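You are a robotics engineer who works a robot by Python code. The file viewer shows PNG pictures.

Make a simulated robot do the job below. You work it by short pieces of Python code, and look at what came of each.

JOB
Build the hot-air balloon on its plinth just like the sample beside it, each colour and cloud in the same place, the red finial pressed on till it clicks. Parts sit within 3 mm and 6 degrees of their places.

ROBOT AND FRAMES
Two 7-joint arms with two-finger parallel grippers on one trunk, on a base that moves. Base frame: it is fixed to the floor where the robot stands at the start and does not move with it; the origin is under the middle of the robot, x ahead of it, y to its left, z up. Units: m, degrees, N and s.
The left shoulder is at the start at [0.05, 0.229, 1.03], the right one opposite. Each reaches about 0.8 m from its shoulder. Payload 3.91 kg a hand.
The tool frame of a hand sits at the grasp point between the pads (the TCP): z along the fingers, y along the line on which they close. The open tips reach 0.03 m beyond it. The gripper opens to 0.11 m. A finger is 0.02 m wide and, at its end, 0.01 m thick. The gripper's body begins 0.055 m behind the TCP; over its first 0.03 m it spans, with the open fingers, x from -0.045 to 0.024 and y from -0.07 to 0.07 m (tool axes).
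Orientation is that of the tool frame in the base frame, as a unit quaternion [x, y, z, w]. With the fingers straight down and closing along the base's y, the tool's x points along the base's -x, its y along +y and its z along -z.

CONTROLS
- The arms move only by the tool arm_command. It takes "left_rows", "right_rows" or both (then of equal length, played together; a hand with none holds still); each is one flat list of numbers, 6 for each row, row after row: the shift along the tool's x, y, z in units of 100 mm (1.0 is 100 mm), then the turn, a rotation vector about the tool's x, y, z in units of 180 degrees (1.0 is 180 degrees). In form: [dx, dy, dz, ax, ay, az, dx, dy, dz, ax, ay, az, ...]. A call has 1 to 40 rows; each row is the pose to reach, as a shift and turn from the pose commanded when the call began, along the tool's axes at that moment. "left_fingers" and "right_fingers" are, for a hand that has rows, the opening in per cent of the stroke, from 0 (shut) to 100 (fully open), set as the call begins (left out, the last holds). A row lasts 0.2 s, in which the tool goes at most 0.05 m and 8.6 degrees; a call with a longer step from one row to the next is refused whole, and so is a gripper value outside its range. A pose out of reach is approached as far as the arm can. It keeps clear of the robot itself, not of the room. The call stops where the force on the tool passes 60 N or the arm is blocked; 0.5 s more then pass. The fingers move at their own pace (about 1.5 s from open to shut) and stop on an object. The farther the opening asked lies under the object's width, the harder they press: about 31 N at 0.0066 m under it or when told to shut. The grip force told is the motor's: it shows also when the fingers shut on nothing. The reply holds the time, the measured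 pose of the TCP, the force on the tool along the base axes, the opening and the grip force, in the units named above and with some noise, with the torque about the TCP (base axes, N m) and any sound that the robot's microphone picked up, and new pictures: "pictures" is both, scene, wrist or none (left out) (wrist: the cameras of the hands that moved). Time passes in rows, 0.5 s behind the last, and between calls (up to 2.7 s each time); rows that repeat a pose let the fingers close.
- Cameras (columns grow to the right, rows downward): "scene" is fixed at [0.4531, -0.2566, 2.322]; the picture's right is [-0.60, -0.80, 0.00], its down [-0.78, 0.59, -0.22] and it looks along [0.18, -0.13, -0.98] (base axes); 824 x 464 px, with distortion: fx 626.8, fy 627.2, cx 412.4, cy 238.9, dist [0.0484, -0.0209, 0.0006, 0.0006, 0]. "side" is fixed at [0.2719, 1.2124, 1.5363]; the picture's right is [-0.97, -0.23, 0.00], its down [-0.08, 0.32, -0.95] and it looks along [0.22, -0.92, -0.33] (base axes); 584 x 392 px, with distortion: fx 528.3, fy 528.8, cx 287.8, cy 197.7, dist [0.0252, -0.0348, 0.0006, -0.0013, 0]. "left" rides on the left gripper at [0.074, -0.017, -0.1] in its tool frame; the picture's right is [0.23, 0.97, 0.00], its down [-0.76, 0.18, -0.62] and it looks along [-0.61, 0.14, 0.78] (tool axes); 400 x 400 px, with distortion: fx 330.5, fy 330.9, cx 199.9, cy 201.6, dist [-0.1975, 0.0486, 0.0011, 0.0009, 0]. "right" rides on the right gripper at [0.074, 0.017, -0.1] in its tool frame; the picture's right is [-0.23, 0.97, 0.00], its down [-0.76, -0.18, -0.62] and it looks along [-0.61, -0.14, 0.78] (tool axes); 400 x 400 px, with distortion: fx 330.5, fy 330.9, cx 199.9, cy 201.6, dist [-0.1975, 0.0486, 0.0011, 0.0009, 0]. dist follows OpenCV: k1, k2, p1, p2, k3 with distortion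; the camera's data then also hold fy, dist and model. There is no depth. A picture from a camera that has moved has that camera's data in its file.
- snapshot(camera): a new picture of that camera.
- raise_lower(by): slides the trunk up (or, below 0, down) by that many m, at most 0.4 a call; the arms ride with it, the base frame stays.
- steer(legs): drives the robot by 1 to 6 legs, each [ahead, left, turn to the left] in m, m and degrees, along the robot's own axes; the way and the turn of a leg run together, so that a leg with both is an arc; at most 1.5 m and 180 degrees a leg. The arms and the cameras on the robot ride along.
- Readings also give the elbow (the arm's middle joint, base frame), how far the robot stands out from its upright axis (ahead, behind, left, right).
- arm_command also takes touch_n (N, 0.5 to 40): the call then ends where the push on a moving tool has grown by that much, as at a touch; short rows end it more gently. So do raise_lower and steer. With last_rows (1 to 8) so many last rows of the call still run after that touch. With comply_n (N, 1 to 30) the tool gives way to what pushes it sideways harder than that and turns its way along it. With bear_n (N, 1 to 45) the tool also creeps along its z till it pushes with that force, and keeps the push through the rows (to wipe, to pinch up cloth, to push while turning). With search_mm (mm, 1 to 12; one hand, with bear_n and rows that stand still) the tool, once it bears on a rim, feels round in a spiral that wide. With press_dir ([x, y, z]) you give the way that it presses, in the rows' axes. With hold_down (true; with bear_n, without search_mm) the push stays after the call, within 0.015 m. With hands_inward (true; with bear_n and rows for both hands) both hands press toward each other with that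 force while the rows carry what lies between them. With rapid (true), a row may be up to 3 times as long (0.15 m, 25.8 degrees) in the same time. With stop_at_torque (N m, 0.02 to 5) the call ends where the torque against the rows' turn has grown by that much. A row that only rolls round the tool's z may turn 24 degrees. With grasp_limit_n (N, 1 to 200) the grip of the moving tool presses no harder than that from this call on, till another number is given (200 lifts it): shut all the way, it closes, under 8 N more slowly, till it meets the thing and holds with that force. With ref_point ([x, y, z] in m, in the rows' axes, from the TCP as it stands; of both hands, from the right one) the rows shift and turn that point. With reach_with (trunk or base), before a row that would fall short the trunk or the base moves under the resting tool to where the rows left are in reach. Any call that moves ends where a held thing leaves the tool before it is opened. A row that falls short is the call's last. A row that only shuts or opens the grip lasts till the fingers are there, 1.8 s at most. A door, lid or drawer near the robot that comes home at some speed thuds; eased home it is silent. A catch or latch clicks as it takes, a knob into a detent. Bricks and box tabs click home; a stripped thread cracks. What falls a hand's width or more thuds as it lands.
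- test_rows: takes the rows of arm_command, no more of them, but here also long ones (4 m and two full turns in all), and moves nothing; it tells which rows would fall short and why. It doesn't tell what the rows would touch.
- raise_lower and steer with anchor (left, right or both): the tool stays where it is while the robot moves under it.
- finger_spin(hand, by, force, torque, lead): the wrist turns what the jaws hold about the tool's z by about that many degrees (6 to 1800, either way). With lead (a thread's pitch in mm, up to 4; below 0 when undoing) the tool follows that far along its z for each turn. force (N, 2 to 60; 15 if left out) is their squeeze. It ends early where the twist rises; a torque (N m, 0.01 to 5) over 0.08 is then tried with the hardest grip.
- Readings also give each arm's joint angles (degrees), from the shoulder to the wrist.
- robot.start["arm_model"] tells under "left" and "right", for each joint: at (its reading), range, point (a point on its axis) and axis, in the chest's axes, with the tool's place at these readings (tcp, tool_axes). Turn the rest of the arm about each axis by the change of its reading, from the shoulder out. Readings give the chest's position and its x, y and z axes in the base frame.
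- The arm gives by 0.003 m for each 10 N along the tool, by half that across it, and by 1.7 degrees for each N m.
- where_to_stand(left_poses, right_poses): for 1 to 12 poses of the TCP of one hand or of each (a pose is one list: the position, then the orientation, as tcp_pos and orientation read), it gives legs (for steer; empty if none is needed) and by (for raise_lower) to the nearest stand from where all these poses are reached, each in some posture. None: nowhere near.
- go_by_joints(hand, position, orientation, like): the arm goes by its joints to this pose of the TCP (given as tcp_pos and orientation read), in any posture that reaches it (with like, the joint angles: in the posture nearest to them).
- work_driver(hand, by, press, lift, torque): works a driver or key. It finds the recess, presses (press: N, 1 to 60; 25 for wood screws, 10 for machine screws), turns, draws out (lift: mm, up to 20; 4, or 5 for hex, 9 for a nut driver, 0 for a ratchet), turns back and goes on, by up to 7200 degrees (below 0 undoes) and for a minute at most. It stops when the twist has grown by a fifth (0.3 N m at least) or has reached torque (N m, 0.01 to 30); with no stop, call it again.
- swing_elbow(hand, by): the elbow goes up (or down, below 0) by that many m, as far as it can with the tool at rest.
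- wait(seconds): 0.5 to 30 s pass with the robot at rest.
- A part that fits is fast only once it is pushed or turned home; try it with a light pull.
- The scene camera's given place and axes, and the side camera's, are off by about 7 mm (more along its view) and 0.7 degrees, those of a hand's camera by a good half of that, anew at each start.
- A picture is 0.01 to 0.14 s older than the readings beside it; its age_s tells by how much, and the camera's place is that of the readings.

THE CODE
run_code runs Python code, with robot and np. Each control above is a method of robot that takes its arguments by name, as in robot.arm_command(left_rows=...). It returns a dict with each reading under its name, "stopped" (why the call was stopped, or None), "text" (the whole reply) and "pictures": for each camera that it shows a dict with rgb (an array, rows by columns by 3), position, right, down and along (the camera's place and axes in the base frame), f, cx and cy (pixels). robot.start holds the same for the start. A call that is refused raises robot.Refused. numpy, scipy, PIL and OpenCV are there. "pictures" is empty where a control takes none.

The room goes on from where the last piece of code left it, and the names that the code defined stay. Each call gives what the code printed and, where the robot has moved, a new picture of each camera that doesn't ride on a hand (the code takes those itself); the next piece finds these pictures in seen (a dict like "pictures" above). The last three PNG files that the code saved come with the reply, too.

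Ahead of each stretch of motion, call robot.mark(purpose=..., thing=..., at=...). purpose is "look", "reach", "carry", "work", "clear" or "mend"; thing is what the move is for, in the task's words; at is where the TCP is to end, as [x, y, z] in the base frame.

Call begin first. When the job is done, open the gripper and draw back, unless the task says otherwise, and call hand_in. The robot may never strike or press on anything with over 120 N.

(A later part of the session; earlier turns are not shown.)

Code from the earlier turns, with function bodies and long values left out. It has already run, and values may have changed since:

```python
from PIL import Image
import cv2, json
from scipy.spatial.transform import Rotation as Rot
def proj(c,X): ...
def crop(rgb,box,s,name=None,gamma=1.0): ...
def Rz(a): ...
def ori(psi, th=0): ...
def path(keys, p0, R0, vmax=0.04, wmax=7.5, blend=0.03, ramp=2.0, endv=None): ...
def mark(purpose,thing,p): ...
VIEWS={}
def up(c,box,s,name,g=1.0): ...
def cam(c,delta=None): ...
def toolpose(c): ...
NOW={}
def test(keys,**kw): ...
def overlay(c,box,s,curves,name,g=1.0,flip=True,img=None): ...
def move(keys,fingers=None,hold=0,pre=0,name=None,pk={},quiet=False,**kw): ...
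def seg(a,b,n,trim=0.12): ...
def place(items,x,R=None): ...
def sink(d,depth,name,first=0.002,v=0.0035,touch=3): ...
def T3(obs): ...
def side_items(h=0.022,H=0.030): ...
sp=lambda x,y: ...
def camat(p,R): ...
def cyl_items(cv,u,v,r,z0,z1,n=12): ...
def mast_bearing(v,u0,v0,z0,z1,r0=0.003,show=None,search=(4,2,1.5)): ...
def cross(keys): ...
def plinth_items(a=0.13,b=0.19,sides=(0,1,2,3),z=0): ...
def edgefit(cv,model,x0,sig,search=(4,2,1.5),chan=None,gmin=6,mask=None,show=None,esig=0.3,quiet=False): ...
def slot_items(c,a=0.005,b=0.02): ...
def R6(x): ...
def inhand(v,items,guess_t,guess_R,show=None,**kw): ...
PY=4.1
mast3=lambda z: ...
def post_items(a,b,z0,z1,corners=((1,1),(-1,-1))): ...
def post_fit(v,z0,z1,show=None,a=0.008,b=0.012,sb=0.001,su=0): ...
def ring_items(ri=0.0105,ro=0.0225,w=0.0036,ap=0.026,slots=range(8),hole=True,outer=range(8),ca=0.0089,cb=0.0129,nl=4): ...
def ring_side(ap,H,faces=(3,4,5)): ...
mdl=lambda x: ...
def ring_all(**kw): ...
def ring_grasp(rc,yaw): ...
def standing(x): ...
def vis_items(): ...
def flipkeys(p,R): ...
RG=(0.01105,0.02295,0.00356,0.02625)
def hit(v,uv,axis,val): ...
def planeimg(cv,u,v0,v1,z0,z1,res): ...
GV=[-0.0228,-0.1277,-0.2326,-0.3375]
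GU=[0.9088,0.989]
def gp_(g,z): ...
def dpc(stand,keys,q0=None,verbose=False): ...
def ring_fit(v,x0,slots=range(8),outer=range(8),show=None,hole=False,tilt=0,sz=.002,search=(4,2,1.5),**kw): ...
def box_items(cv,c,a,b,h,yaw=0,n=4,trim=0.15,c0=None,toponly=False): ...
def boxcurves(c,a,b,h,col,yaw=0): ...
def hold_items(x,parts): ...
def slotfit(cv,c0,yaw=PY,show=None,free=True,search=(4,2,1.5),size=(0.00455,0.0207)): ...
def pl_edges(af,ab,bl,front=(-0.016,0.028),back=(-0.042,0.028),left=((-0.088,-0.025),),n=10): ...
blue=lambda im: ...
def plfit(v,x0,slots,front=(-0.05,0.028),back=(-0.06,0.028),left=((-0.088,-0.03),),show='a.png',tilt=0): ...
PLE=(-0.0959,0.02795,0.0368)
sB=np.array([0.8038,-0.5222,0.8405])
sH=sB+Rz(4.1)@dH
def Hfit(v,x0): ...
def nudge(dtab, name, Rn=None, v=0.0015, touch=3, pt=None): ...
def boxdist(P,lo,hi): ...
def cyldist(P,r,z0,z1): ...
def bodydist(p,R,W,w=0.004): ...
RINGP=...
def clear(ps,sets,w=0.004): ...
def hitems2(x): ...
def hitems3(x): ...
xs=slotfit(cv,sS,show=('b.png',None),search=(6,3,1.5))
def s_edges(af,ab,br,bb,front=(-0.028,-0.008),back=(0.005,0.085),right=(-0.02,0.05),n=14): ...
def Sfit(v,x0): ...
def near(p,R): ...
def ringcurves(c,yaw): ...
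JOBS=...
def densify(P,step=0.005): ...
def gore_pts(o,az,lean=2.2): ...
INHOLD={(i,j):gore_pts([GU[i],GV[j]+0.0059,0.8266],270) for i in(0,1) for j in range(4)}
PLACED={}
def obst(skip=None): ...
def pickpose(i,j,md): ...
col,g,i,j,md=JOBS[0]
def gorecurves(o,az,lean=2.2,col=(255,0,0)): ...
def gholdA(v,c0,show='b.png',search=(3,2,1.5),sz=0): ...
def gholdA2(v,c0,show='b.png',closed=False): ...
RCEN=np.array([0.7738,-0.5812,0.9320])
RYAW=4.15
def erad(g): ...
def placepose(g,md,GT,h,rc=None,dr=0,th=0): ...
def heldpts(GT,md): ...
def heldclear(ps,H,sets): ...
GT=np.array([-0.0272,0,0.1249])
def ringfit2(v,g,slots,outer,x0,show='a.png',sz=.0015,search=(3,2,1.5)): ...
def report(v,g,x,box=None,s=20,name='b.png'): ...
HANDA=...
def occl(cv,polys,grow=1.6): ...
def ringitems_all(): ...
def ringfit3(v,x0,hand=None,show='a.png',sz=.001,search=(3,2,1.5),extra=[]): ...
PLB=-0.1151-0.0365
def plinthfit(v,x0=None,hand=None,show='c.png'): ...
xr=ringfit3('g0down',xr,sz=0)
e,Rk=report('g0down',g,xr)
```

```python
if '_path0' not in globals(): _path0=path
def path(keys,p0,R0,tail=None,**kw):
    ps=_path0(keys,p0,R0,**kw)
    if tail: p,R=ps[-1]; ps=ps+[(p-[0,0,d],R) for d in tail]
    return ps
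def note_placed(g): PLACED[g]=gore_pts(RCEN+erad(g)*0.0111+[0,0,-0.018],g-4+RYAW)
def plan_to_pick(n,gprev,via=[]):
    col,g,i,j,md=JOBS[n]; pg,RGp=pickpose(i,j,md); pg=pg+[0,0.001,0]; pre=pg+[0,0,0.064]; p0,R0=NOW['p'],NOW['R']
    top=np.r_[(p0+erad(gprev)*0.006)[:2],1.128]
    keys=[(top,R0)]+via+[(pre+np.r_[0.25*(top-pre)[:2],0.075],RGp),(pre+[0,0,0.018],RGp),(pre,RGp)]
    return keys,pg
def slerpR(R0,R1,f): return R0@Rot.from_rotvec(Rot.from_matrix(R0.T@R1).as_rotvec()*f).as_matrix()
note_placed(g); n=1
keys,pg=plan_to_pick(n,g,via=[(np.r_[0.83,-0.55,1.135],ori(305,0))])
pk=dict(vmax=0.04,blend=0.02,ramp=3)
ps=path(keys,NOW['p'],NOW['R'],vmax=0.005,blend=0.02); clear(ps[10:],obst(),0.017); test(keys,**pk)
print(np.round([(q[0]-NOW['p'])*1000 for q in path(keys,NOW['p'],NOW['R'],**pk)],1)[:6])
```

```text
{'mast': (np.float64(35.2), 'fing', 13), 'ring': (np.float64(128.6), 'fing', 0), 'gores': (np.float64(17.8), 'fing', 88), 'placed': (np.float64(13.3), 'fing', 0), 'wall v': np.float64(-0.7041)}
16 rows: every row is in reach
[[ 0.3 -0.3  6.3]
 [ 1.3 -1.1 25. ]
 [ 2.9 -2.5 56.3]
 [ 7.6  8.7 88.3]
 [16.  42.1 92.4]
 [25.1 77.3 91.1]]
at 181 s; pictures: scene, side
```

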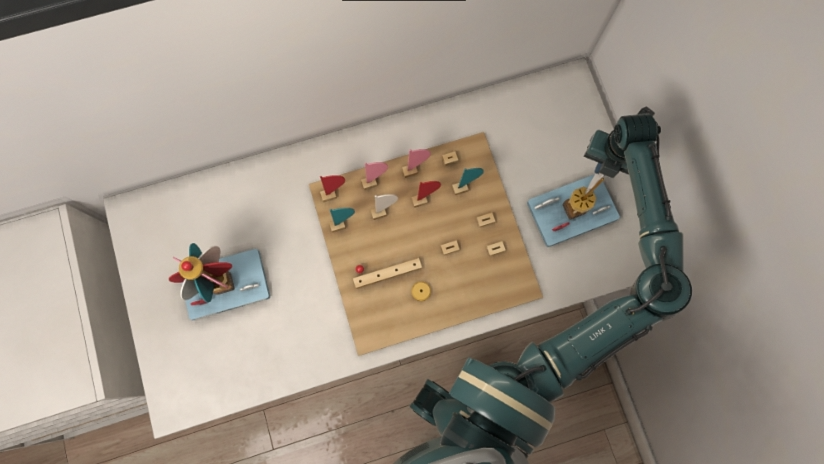

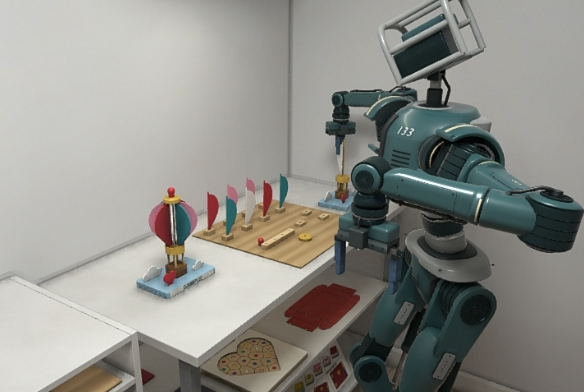

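```python
mark('clear','white gore',keys[0][0])
r=move([],fingers=15,pre=1,name='g0open')
up(cam('g0open'),(100,0,330,300),3,'c.png')
col,g,i,j,md=JOBS[n]
keys,pg=plan_to_pick(n,319,via=[(np.r_[0.83,-0.55,1.135],ori(305,0))])
mark('reach',col+' gore',pg)
r=move(keys,name='g1pre',pk=pk)
def preview(v,i,j,show='a.png'):
    hc=np.array([GU[i],GV[j]+0.001,0.8425]); x=gholdA(v,hc); print('holder off',np.round((x-hc)*1000,1))
    o=overlay(cam(v),(150,40,280,240),4,boxcurves(x,.024,.034,.016,(255,0,0))+gorecurves([x[0],x[1]+0.0059,0.8266],270,col=(0,255,0)),None)
    Image.fromarray(np.hstack([o,crop(VIEWS[v]['rgb'],(150,40,280,240),4)[::-1,::-1]])).save(show); return x
x=preview('g1pre',i,j)
```

```text
1 rows t 181.4 now [ 0.8088 -0.613   1.0404] [319.13  -0.21  -0.16] miss mm [ 0. -0. -0.] deg [-0.   -0.01  0.  ]
   F [ 0.2 -0.3  0.2] M [ 0.01 -0.01 -0.02] w 0.0172 gf 0.0 q [78.9, 122.0, -89.0, 68.1, 98.8, -84.5, -150.9] elb [ 0.52 -0.53  1.26] ch 1.2272
16 rows t 184.9 now [ 0.9074 -0.2588  1.0123] [270.    -2.18  -0.13] miss mm [-1.4  3.6 -0.7] deg [-0.02 -0.13  0.  ]
   F [-0.3 -0.1  0.3] M [ 0.01 -0.03  0.02] w 0.0172 gf 0.0 q [60.3, 89.6, -64.4, 87.9, 91.6, -84.3, -49.5] elb [ 0.67 -0.45  1.22] ch 1.2272
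fit 0.90938 -0.23124 0.8425 | sd 0.0001 0.0001 0 n 18 / 18 mad 0.1
holder off [0.6 0.4 0. ]
at 185 s; pictures: scene, side, c.png, b.png, a.png
```

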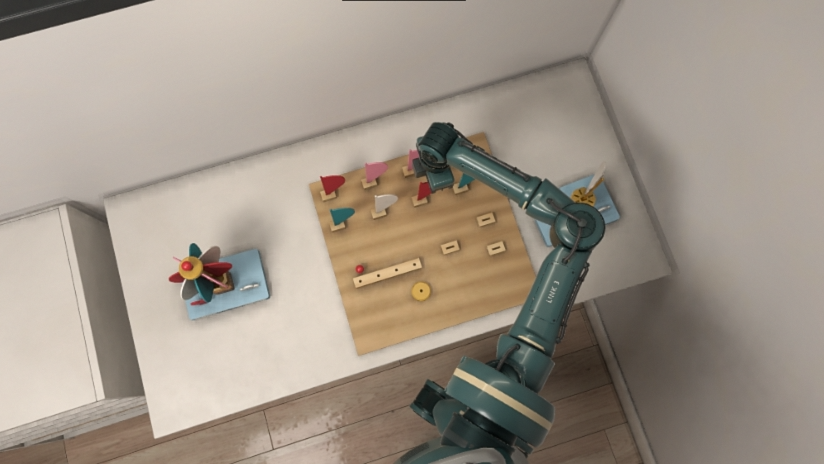

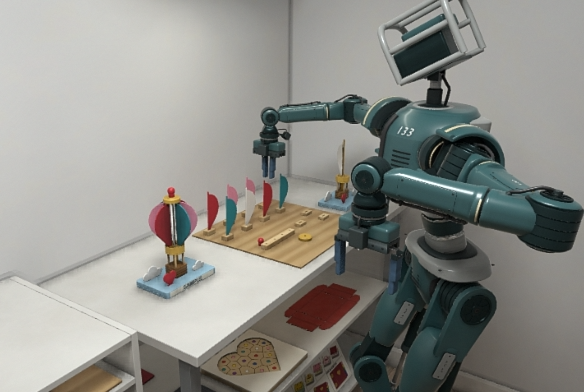

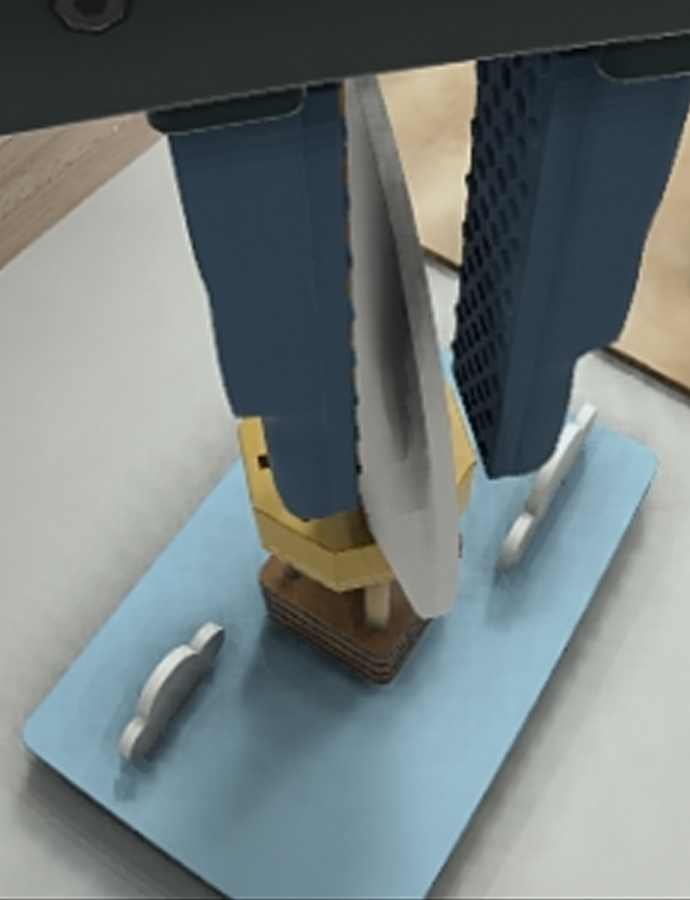

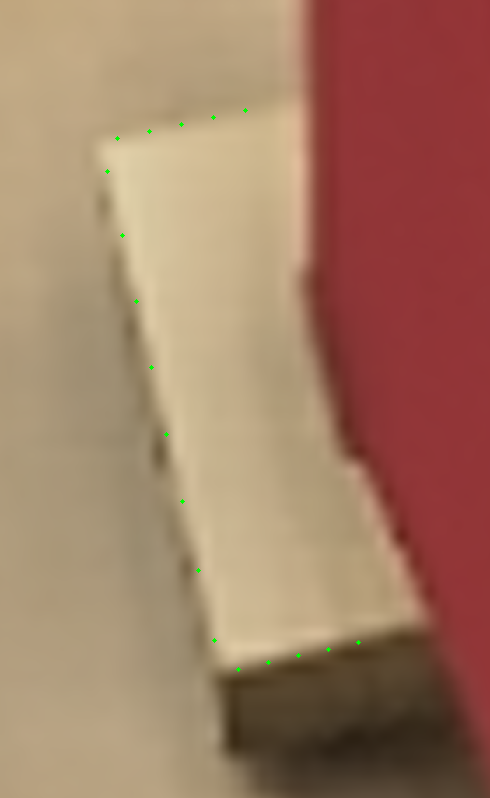

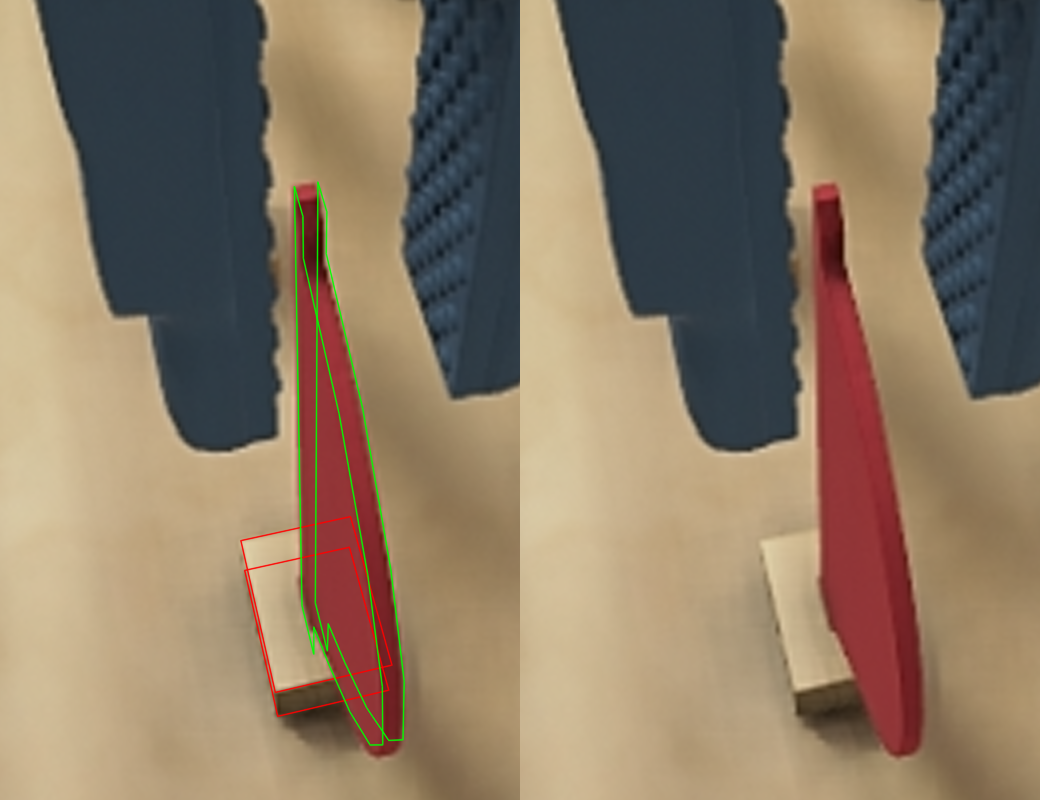

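```python
def grab(n,x,dv=-0.0308):
    col,g,i,j,md=JOBS[n]; RGp=pickpose(i,j,md)[1]
    pg=np.r_[x[0],x[1]+dv,0.9490]
    r=move([(pg,RGp)],name='g%dat'%n,pk=dict(vmax=0.008,ramp=1.5),touch_n=2)
    if r['stopped']: return None
    p,R=toolpose('g%dat'%n); y=gholdA2('g%dat'%n,x,closed=True) if md=='A' else gholdB('g%dat'%n,x); t=R.T@(y-p)
    up(cam('g%dat'%n),(150,40,280,240),4,'a.png')
    return t
def shut(n,t):
    col,g,i,j,md=JOBS[n]
    if abs(t[1])>0.0009: r=move([(NOW['p']+NOW['R'][:,1]*t[1],NOW['R'])],fingers=0,hold=2,name='g%dgrip'%n,pk=dict(vmax=0.01,ramp=0)); t=t*[1,0,1]
    else: r=move([],fingers=0,pre=1,name='g%dgrip'%n)
    p,R=toolpose('g%dgrip'%n); y=gholdA2('g%dgrip'%n,p+R@t,closed=True) if md=='A' else gholdB('g%dgrip'%n,p+R@t); 
    t2=R.T@(y-p); up(cam('g%dgrip'%n),(170,70,260,160),8,'c.png')
    GT=t2+[0.00033 if md=='A' else -0.00033,0,0.016]; GT[1]=0; INHOLD.pop((i,j),None); print('GT',GT*1000); return GT
t=grab(n,x)
if t is not None and abs(t[1])<0.0025 and abs(t[0]+0.027)<0.004: GT=shut(n,t)
```

```text
10 rows t 188.1 now [ 0.9086 -0.2628  0.9488] [270.17  -2.29  -0.08] miss mm [-0.8 -0.8 -0.2] deg [ 0.09 -0.08  0.17]
   F [ 0.3  0.5 -0.6] M [-0.    0.01 -0.02] w 0.0172 gf 0.0 q [54.1, 87.5, -68.7, 84.8, 91.6, -73.8, -51.0] elb [ 0.67 -0.44  1.21] ch 1.2272
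fit 0.9088 -0.23036 0.8425 | sd 0.0001 8e-05 0 n 13 / 17 mad 0.11
holder in tool [-28.1935  -0.1776 107.4665]
1 rows t 188.6 now [ 0.9083 -0.2627  0.9487] [270.2   -2.3   -0.01] miss mm [-0.3  0.1 -0. ] deg [0.01 0.08 0.03]
   F [-0.8  1.3  0.7] M [0.06 0.07 0.04] w 0.0024 gf 30.3 q [54.1, 87.5, -68.7, 84.8, 91.7, -73.9, -51.1] elb [ 0.67 -0.44  1.21] ch 1.2272
fit 0.90773 -0.23037 0.8425 | sd 8e-05 8e-05 0 n 17 / 17 mad 0.09
holder in tool [-28.0735   0.4342 107.4616]
GT [-27.7435   0.     123.4616]
at 189 s; pictures: scene, side, a.png, b.png, c.png
```

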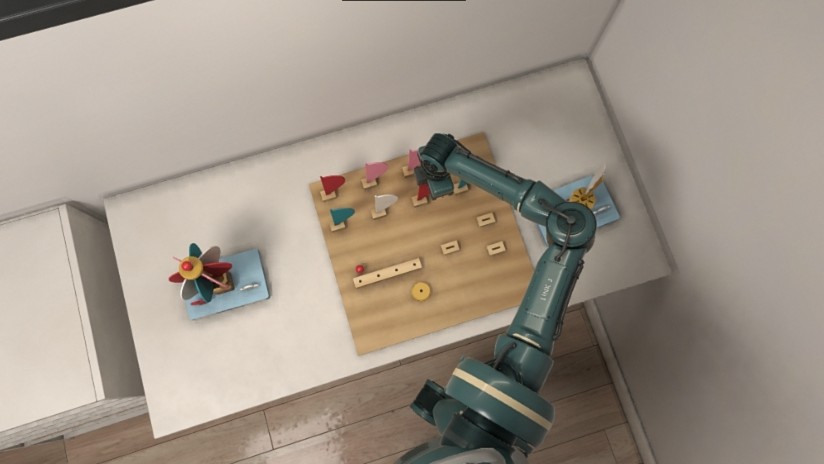

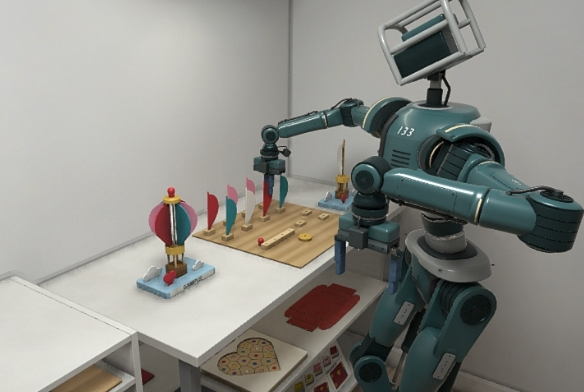

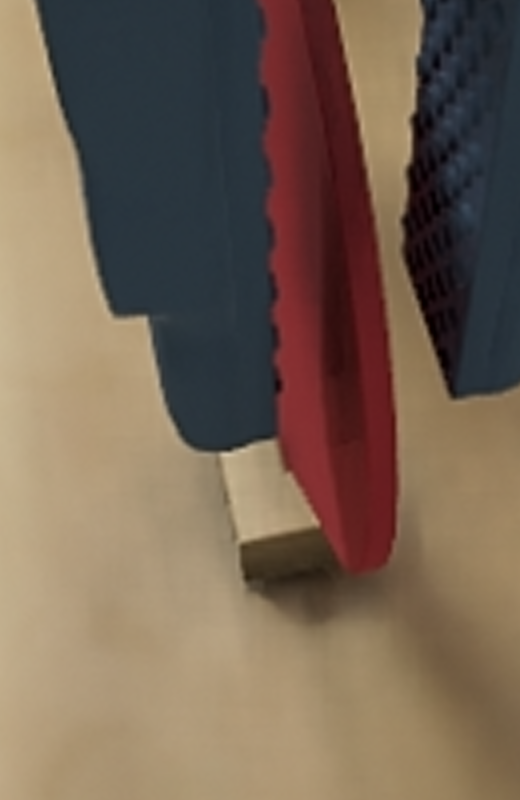

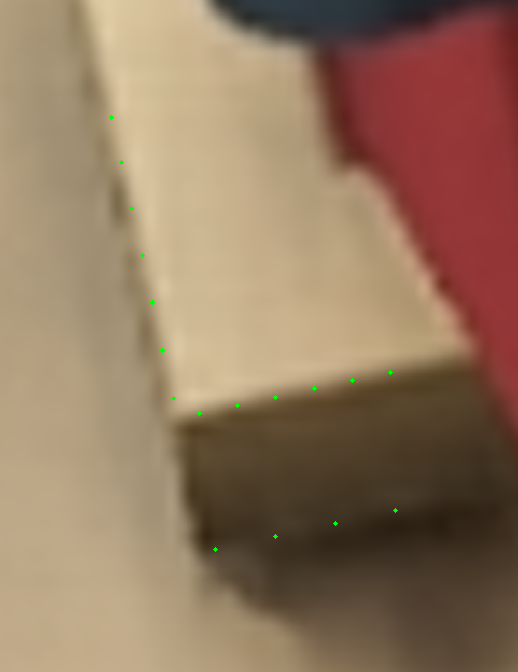

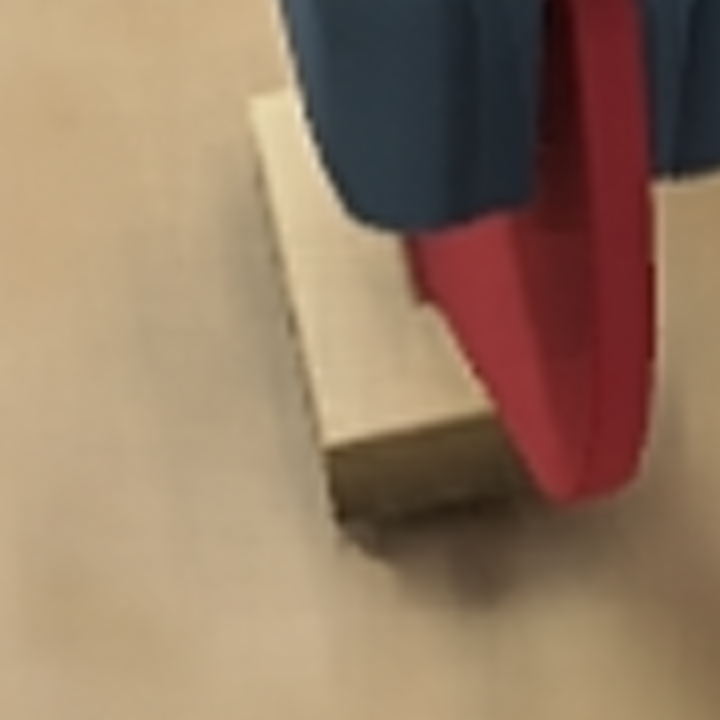

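```python
def plan_carry(n,via,lift=0.042,h=0.0125):
    col,g,i,j,md=JOBS[n]; hov,RH=placepose(g,md,GT,h,dr=0.0003); p0=NOW['p']
    keys=[(p0+[0,0,lift],NOW['R'])]+via+[(hov+erad(g)*0.003+[0,0,0.008],RH),(hov,RH)]
    pk=dict(vmax=0.03,blend=0.014,ramp=3.5,tail=(0.002,0.004,0.0055,0.0065))
    ps=path(keys,p0,NOW['R'],**pk); pl=[(p0,NOW['R'])]+ps
    fine=[(a[0]+(b[0]-a[0])*f,slerpR(a[1],b[1],f)) for a,b in zip(pl[:-1],pl[1:]) for f in np.arange(0,1,0.2)]+[ps[-1]]
    clear(fine,obst()); heldclear(fine,heldpts(GT,md),obst()); test(keys,**pk)
    print(np.round([(q[0]-p0)*1000 for q in ps],1)[:4].tolist(),np.round([(q[0]-hov)*1000 for q in ps],1)[-9:-3].tolist())
    return keys,pk
RCEN=np.array([0.7745,-0.5812,0.9322])
RH=ori(274.15,0)
keys,pk=plan_carry(n,[(np.r_[0.83,-0.34,1.05],ori(271,-1)),(np.r_[0.725,-0.55,1.085],RH),(np.r_[0.733,-0.637,1.082],RH)])
```

```text
{'mast': (np.float64(29.2), 'fing', 86), 'ring': (np.float64(99.6), 'fing', 130), 'gores': (np.float64(34.2), 'rail', 0), 'placed': (np.float64(13.2), 'fing', 130), 'wall v': np.float64(-0.7344)}
held {'mast': (10.9, 111, 131), 'ring': (6.2, 130, 131), 'gores': (39.8, 23, 131), 'placed': (8.5, 125, 131)}
26 rows: every row is in reach
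[[-0.0, 0.0, 4.1], [0.0, -0.0, 16.4], [-1.1, -1.1, 36.8], [-16.5, -16.3, 54.5]] [[-46.6, 8.6, 14.5], [-30.0, -8.3, 11.9], [-10.0, -4.7, 9.0], [0.1, -1.4, 3.8], [0.0, 0.0, 0.0], [0.0, 0.0, -2.0]]
at 189 s; pictures: scene, side
```

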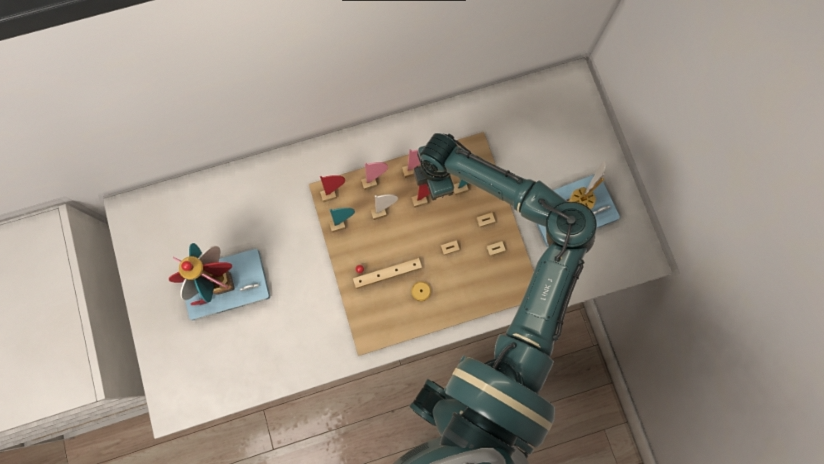

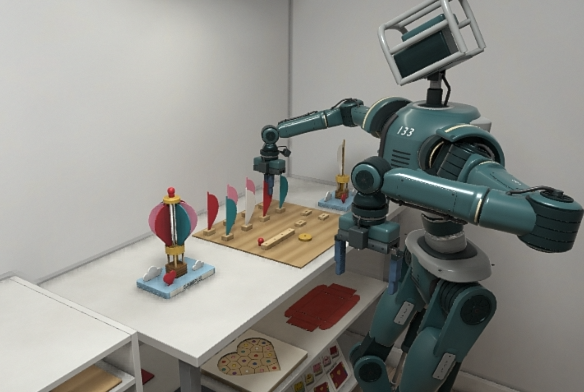

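```python
def carry(n,keys,pk):
    col,g,i,j,md=JOBS[n]
    mark('carry',col+' gore',placepose(g,md,GT,-0.018)[0])
    r=move(keys,name='g%dhov'%n,pk=pk)
    return measure(n,'g%dhov'%n,[*RCEN,RYAW],search=(5,3,2,1.5))
def measure(n,v,x0,search=(3,2,1.5),z=None):
    col,g,i,j,md=JOBS[n]
    xr=ringfit3(v,[*x0[:2],RCEN[2] if z is None else z,RYAW+0.1],sz=0,search=search,hand=None if md=='A' else HANDB); e,Rk=report(v,g,xr); return xr,e,Rk
xr,e,Rk=carry(n,keys,pk)
```

```text
26 rows t 194.1 now [ 0.7792 -0.6271  1.0614] [274.11   0.05   0.11] miss mm [ 1.5 -1.  -0.2] deg [-0.05  0.11 -0.04]
   F [-0.3 -0.1 -0.6] M [ 0.02  0.02 -0.02] w 0.0023 gf 31.2 q [72.6, 127.7, -87.0, 71.6, 103.4, -83.2, -108.2] elb [ 0.49 -0.54  1.28] ch 1.2305
fit 0.77522 -0.58214 0.9322 5.3776 | sd 6e-05 0.0001 0 0.3 n 64 / 152 mad 0.16
tab - slot (radial, tangential, height) [0.5  0.15 5.73] yaw err -1.27 lean out -0.04 side 0.11
at 194 s; pictures: scene, side, a.png, b.png
```

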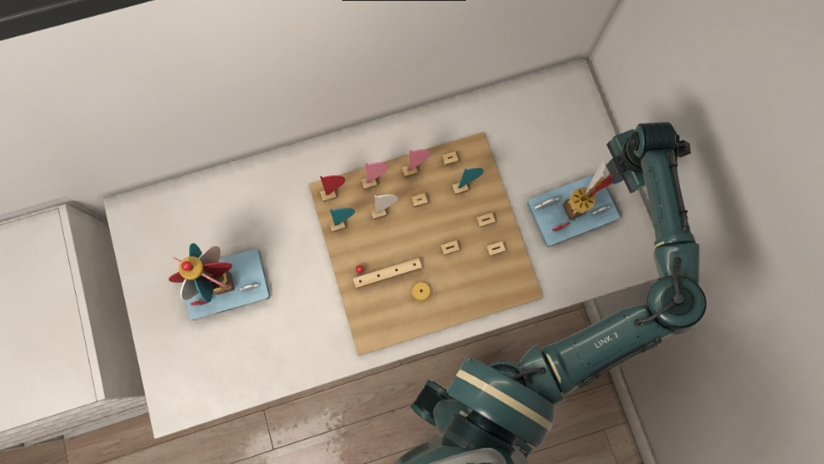

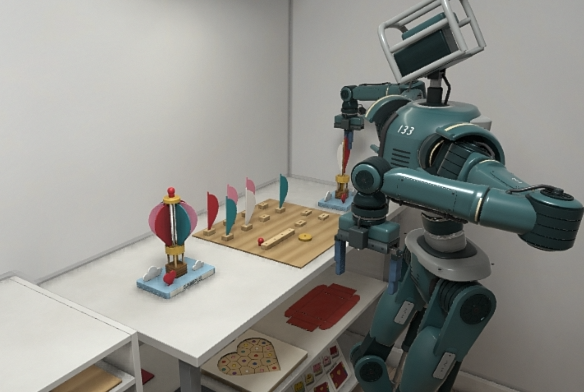

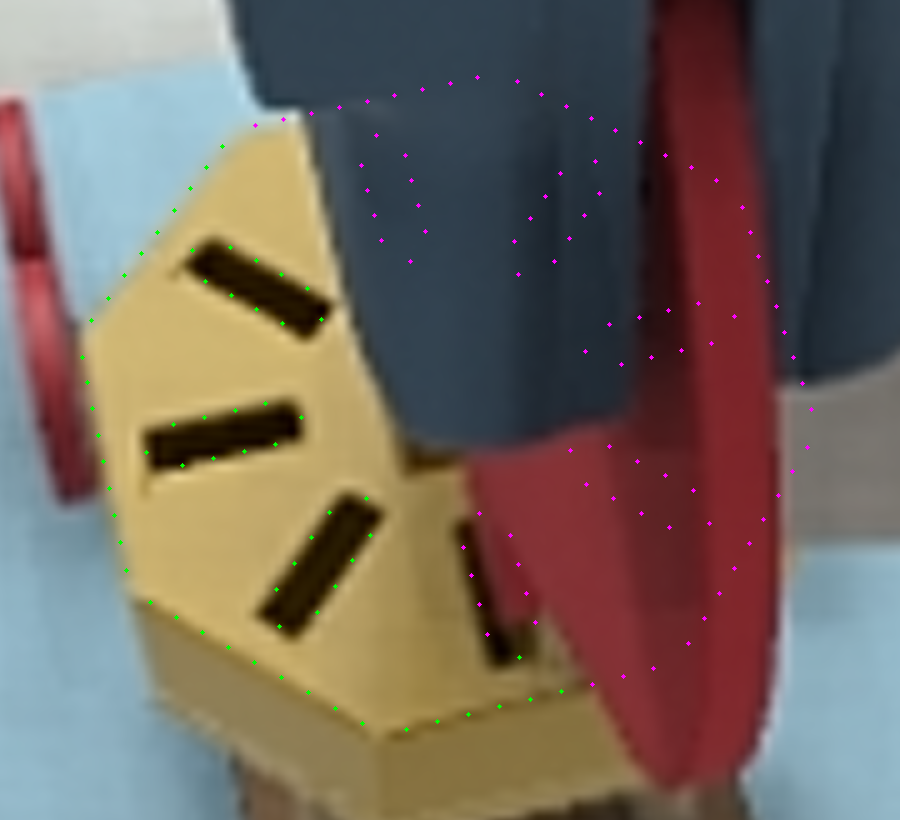

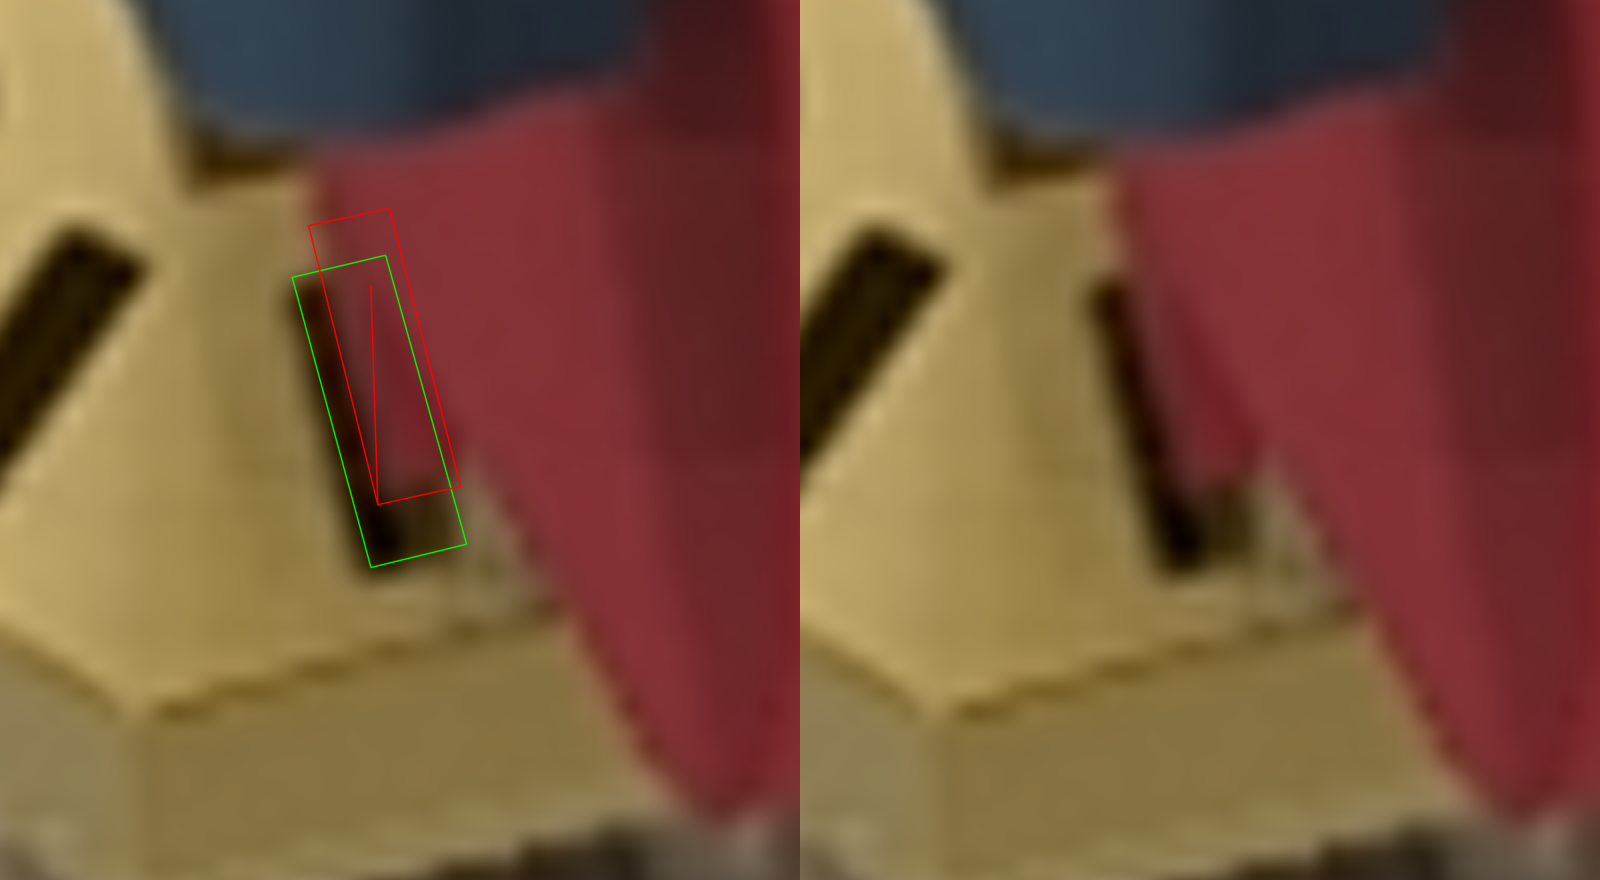

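```python
RSL=ring_items(*RG,slots=range(8),outer=[],hole=False,nl=7)
def ringfit4(v,x0,hand=None,show='a.png',sz=0,search=(2,1.5),grow=2.2):
    cv=cam(v); polys=[HANDA if hand is None else hand]
    for P in PLACED.values(): polys.append(cv2.convexHull(proj(cv,P).astype(np.float32))[:,0])
    return edgefit(cv,lambda x:place(RSL,x),x0,[.003,.003,sz,1.0],search=search,gmin=8,mask=occl(cv,polys,grow),show=(show,None))
for v,gg in (('g0hov',319),('g0mid',319),('g0mid2',319),('g1hov',274)):
    P_=dict(PLACED); 
    if gg==319: PLACED.clear()
    x_=ringfit3(v,[*RCEN,4.3],sz=0,search=(5,3,2,1.5)); x_=ringfit4(v,x_); ringfit4(v,x_,sz=0.003); PLACED.update(P_)
xr=ringfit4('g1hov',xr); e,Rk=report('g1hov',g,xr)
```

```text
fit 0.7752 -0.58012 0.9322 4.5736 | sd 7e-05 0.0001 0 0.3 n 66 / 152 mad 0.21
fit 0.77538 -0.58012 0.9322 4.2024 | sd 0.0001 0.0001 0 0.4 n 47 / 128 mad 0.09
fit 0.77559 -0.58037 0.93283 4.1918 | sd 0.0004 0.0005 0.001 0.4 n 47 / 128 mad 0.05
fit 0.77409 -0.58066 0.9322 4.2522 | sd 6e-05 6e-05 0 0.2 n 68 / 152 mad 0.11
fit 0.77419 -0.58063 0.9322 4.0893 | sd 9e-05 6e-05 0 0.3 n 55 / 128 mad 0.05
fit 0.77415 -0.58057 0.93205 4.083 | sd 0.0004 0.0005 0.001 0.3 n 55 / 128 mad 0.05
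fit 0.7739 -0.58184 0.9322 4.2212 | sd 7e-05 8e-05 0 0.3 n 65 / 152 mad 0.15
fit 0.77398 -0.58178 0.9322 4.148 | sd 0.0001 9e-05 0 0.4 n 48 / 128 mad 0.05
fit 0.77404 -0.58185 0.93237 4.1419 | sd 0.0004 0.0004 0.001 0.4 n 48 / 128 mad 0.05
fit 0.77522 -0.58215 0.9322 5.364 | sd 6e-05 0.0001 0 0.3 n 64 / 152 mad 0.16
fit 0.77513 -0.58255 0.9322 4.4031 | sd 6e-05 0.0001 0 0.3 n 53 / 128 mad 0.1
fit 0.77513 -0.58284 0.93272 4.3374 | sd 7e-05 0.0006 0.001 0.3 n 55 / 128 mad 0.09
fit 0.77513 -0.58255 0.9322 4.4002 | sd 6e-05 0.0001 0 0.3 n 53 / 128 mad 0.1
tab - slot (radial, tangential, height) [0.09 0.57 5.73] yaw err -0.29 lean out -0.05 side 0.11
at 194 s; pictures: a.png, b.png
```

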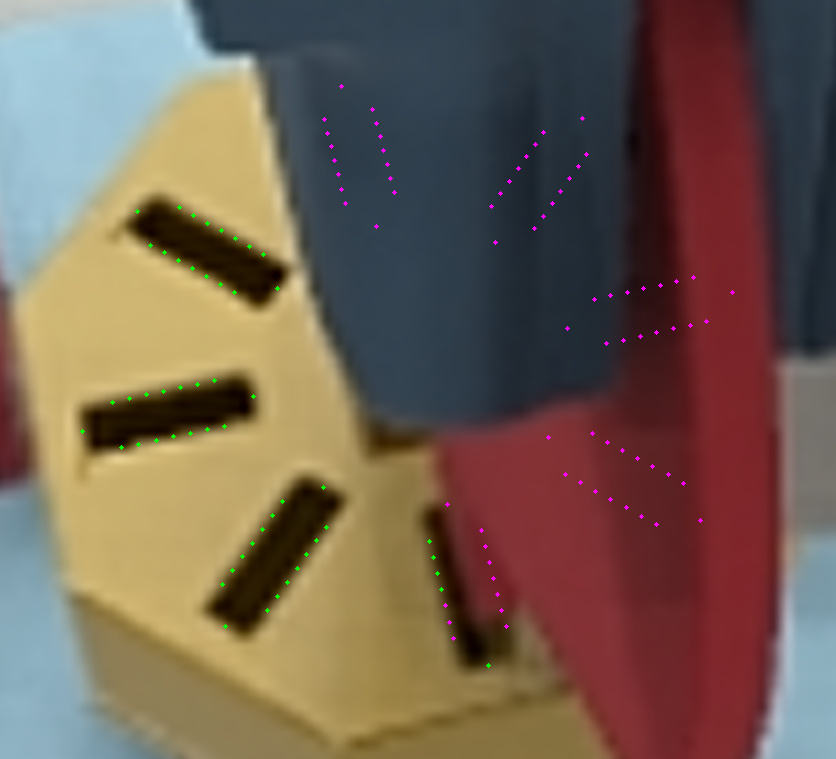

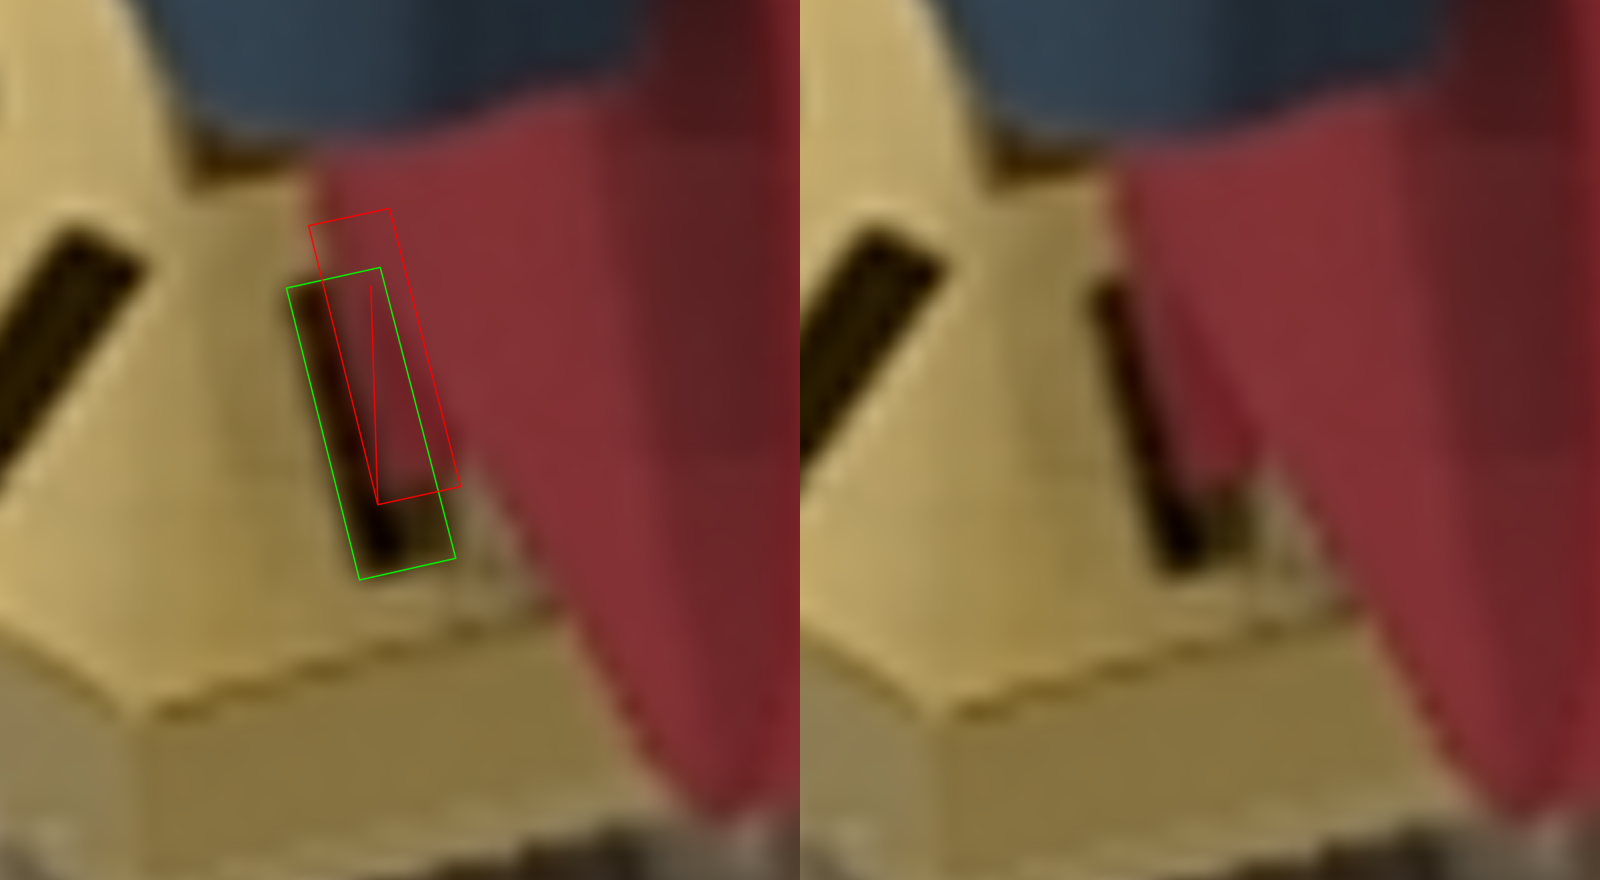

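```python
def measure(n,v,x0,search=(4,2,1.5),z=None):
    col,g,i,j,md=JOBS[n]
    xr=ringfit4(v,[*x0[:2],RCEN[2] if z is None else z,RYAW+0.1],search=search,hand=None if md=='A' else HANDB); e,Rk=report(v,g,xr); return xr,e,Rk
AIM=np.array([0.0001,-0.0001,0.0014])
r=nudge(Rk@(AIM-e),'g1mid',pt=GT,touch=2)
xr,e,Rk=measure(n,'g1mid',xr)
```

```text
4 rows t 195.1 now [ 0.779  -0.627   1.0579] [274.16   0.     0.02] miss mm [0.4 0.2 0.8] deg [ 0.05 -0.09  0.05]
   F [0.2 0.1 0.6] M [ 0.02  0.02 -0.01] w 0.0023 gf 30.4 q [73.0, 127.7, -87.8, 71.5, 103.4, -82.7, -108.4] elb [ 0.5  -0.53  1.28] ch 1.2305
fit 0.77557 -0.58089 0.9322 4.4372 | sd 7e-05 0.0001 0 0.4 n 47 / 128 mad 0.1
tab - slot (radial, tangential, height) [ 1.52 -0.04  2.23] yaw err -0.27 lean out -0.00 side 0.02
at 195 s; pictures: scene, side, a.png, b.png
```

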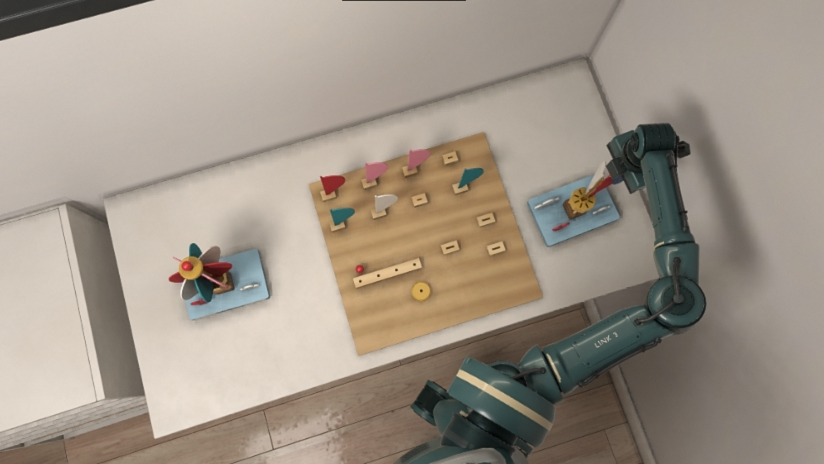

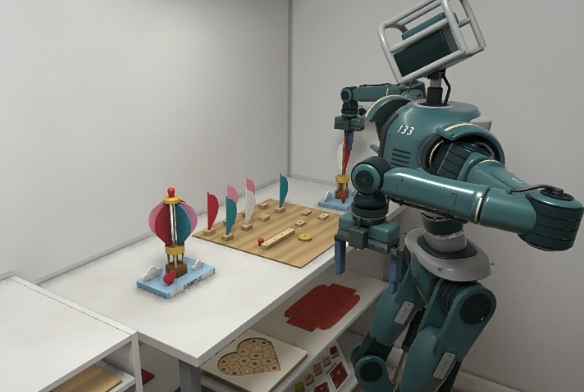

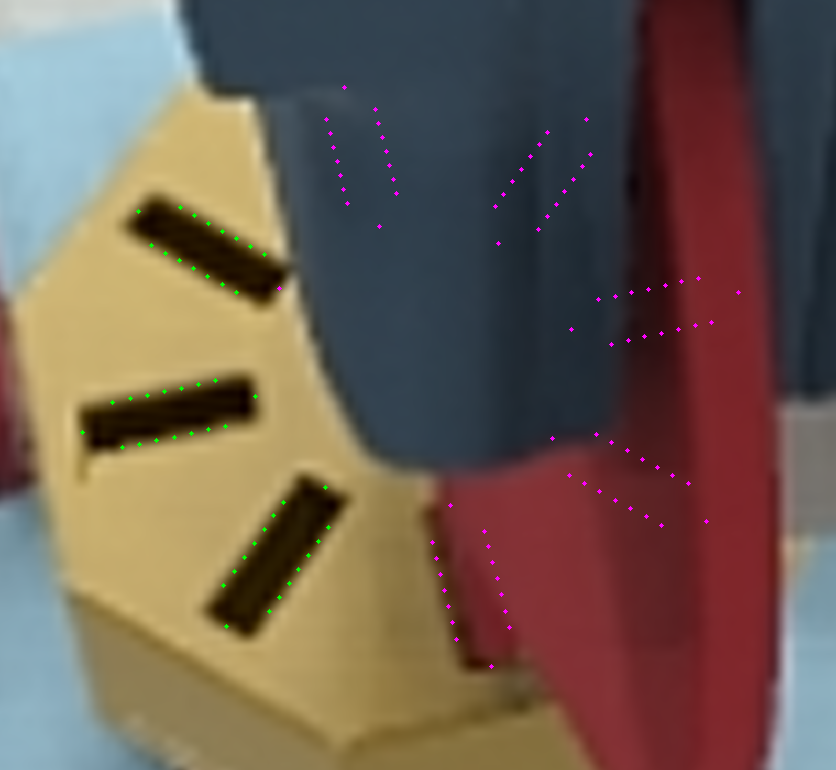

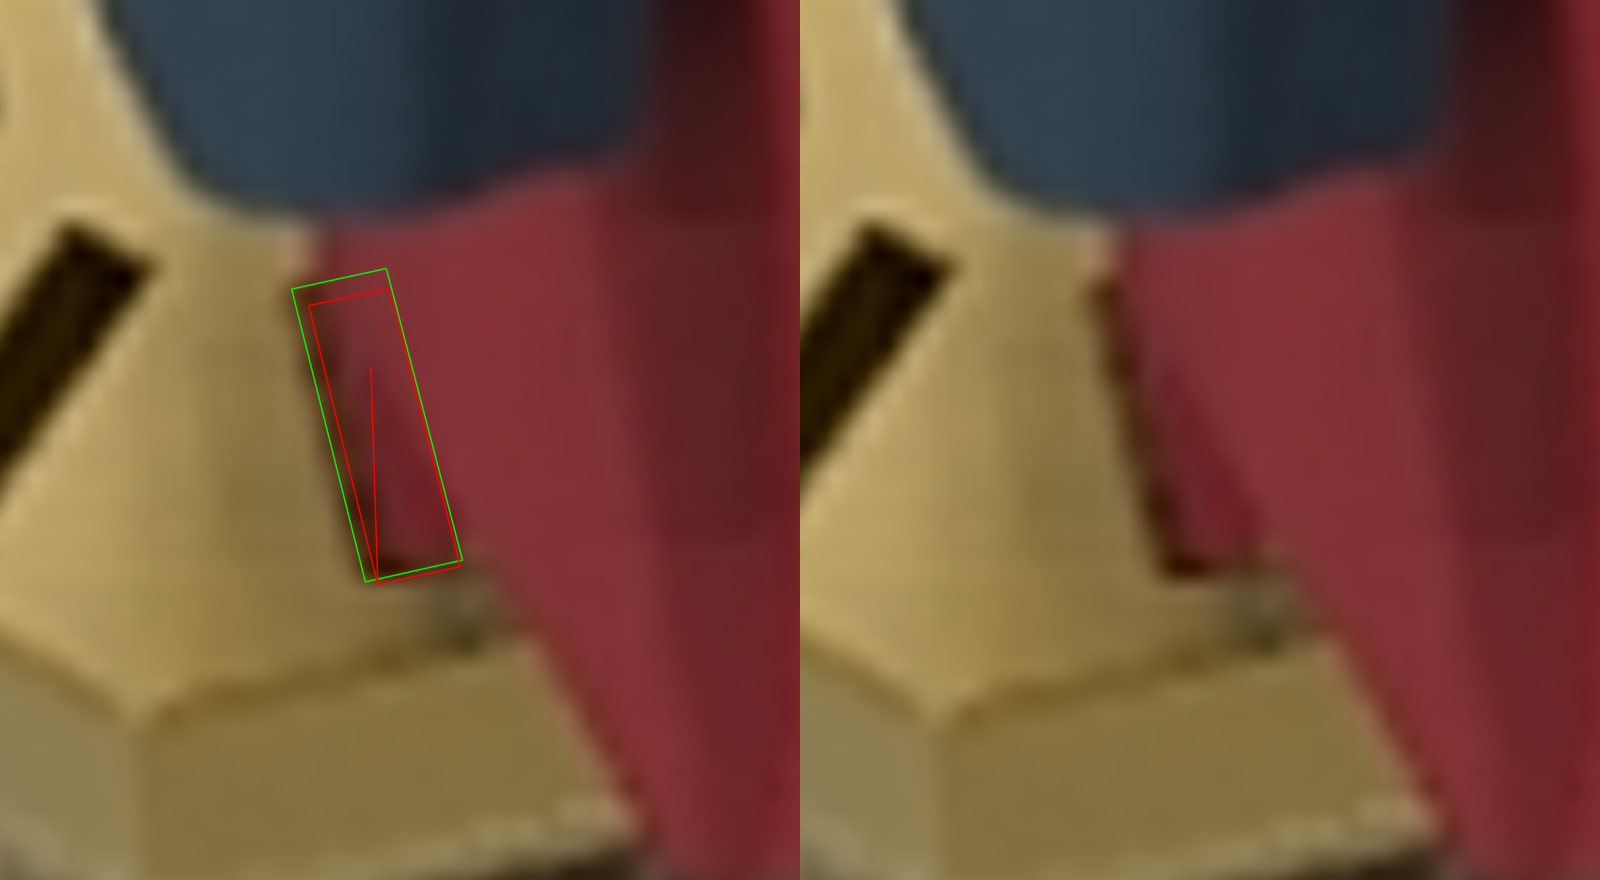

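```python
def plinthfit(v,x0=None,hand=None,show='c.png',quiet=False):
    cv=cam(v); af,ab,bl=PLE; o=Rz(-4.1)@(cv['position']-sB); it=[]
    for inside,a,b,n_ in ((o[0]>af,[af,PLB+.012,0],[af,bl-.012,0],40),(o[0]<ab,[ab,PLB+.012,0],[ab,bl-.012,0],40),(o[1]<bl,[af+.012,bl,0],[ab-.012,bl,0],26),(o[1]>PLB,[af+.012,PLB,0],[ab-.012,PLB,0],26)):
        it.append((*seg(a,b,n_,0),0))
    polys=[HANDA if hand is None else hand,cv2.convexHull(proj(cv,RINGP).astype(np.float32))[:,0]]
    for P in list(PLACED.values())+CLOUDS: polys.append(cv2.convexHull(proj(cv,P).astype(np.float32))[:,0])
    return edgefit(cv,lambda x:place(it,x),[*(sB if x0 is None else x0[:3]),4.1],[.003,.003,.003,0.6],search=(3,2,1.5),gmin=4,mask=occl(cv,polys,3),show=(show,None),quiet=quiet)
CLOUDS=[np.array([s+Rz(PY)@[a,b*w,z*h] for a in(-.002,.002) for b,z in((-1,0),(1,0),(1,.6),(-1,.6),(.4,1),(-.4,1))]) for s,w,h in((sB,.033,.036),(sH,.023,.038),(xs[:3],.023,.026))]
for v in ('g0hov','g0mid','g0mid2','g0down','g1hov','g1mid'):
    P_=dict(PLACED)
    if v.startswith('g0'): PLACED.clear()
    xp=plinthfit(v); PLACED.update(P_); print(v,'TCP above plinth',(toolpose(v)[0][2]-xp[2])*1000)
```

```text
fit 0.80559 -0.52149 0.83921 4.1409 | sd 8e-05 9e-05 0.0003 0.07 n 73 / 132 mad 0.06
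g0hov TCP above plinth 222.99527563350406
fit 0.80413 -0.52184 0.83859 4.1509 | sd 9e-05 9e-05 0.0003 0.07 n 74 / 132 mad 0.07
g0mid TCP above plinth 219.50780269823943
fit 0.80393 -0.52313 0.83858 4.0532 | sd 9e-05 9e-05 0.0002 0.07 n 74 / 132 mad 0.08
g0mid2 TCP above plinth 219.43076507768623
fit 0.80457 -0.52408 0.84041 4.1316 | sd 9e-05 8e-05 0.0002 0.06 n 76 / 132 mad 0.07
g0down TCP above plinth 200.0274494623906
fit 0.80555 -0.52347 0.83844 3.9338 | sd 9e-05 0.0002 0.0002 0.06 n 70 / 132 mad 0.08
g1hov TCP above plinth 222.96713098305588
fit 0.80605 -0.5221 0.83937 3.9851 | sd 9e-05 0.0001 0.0002 0.06 n 75 / 132 mad 0.09
g1mid TCP above plinth 218.52976135865632
at 195 s; pictures: c.png
```

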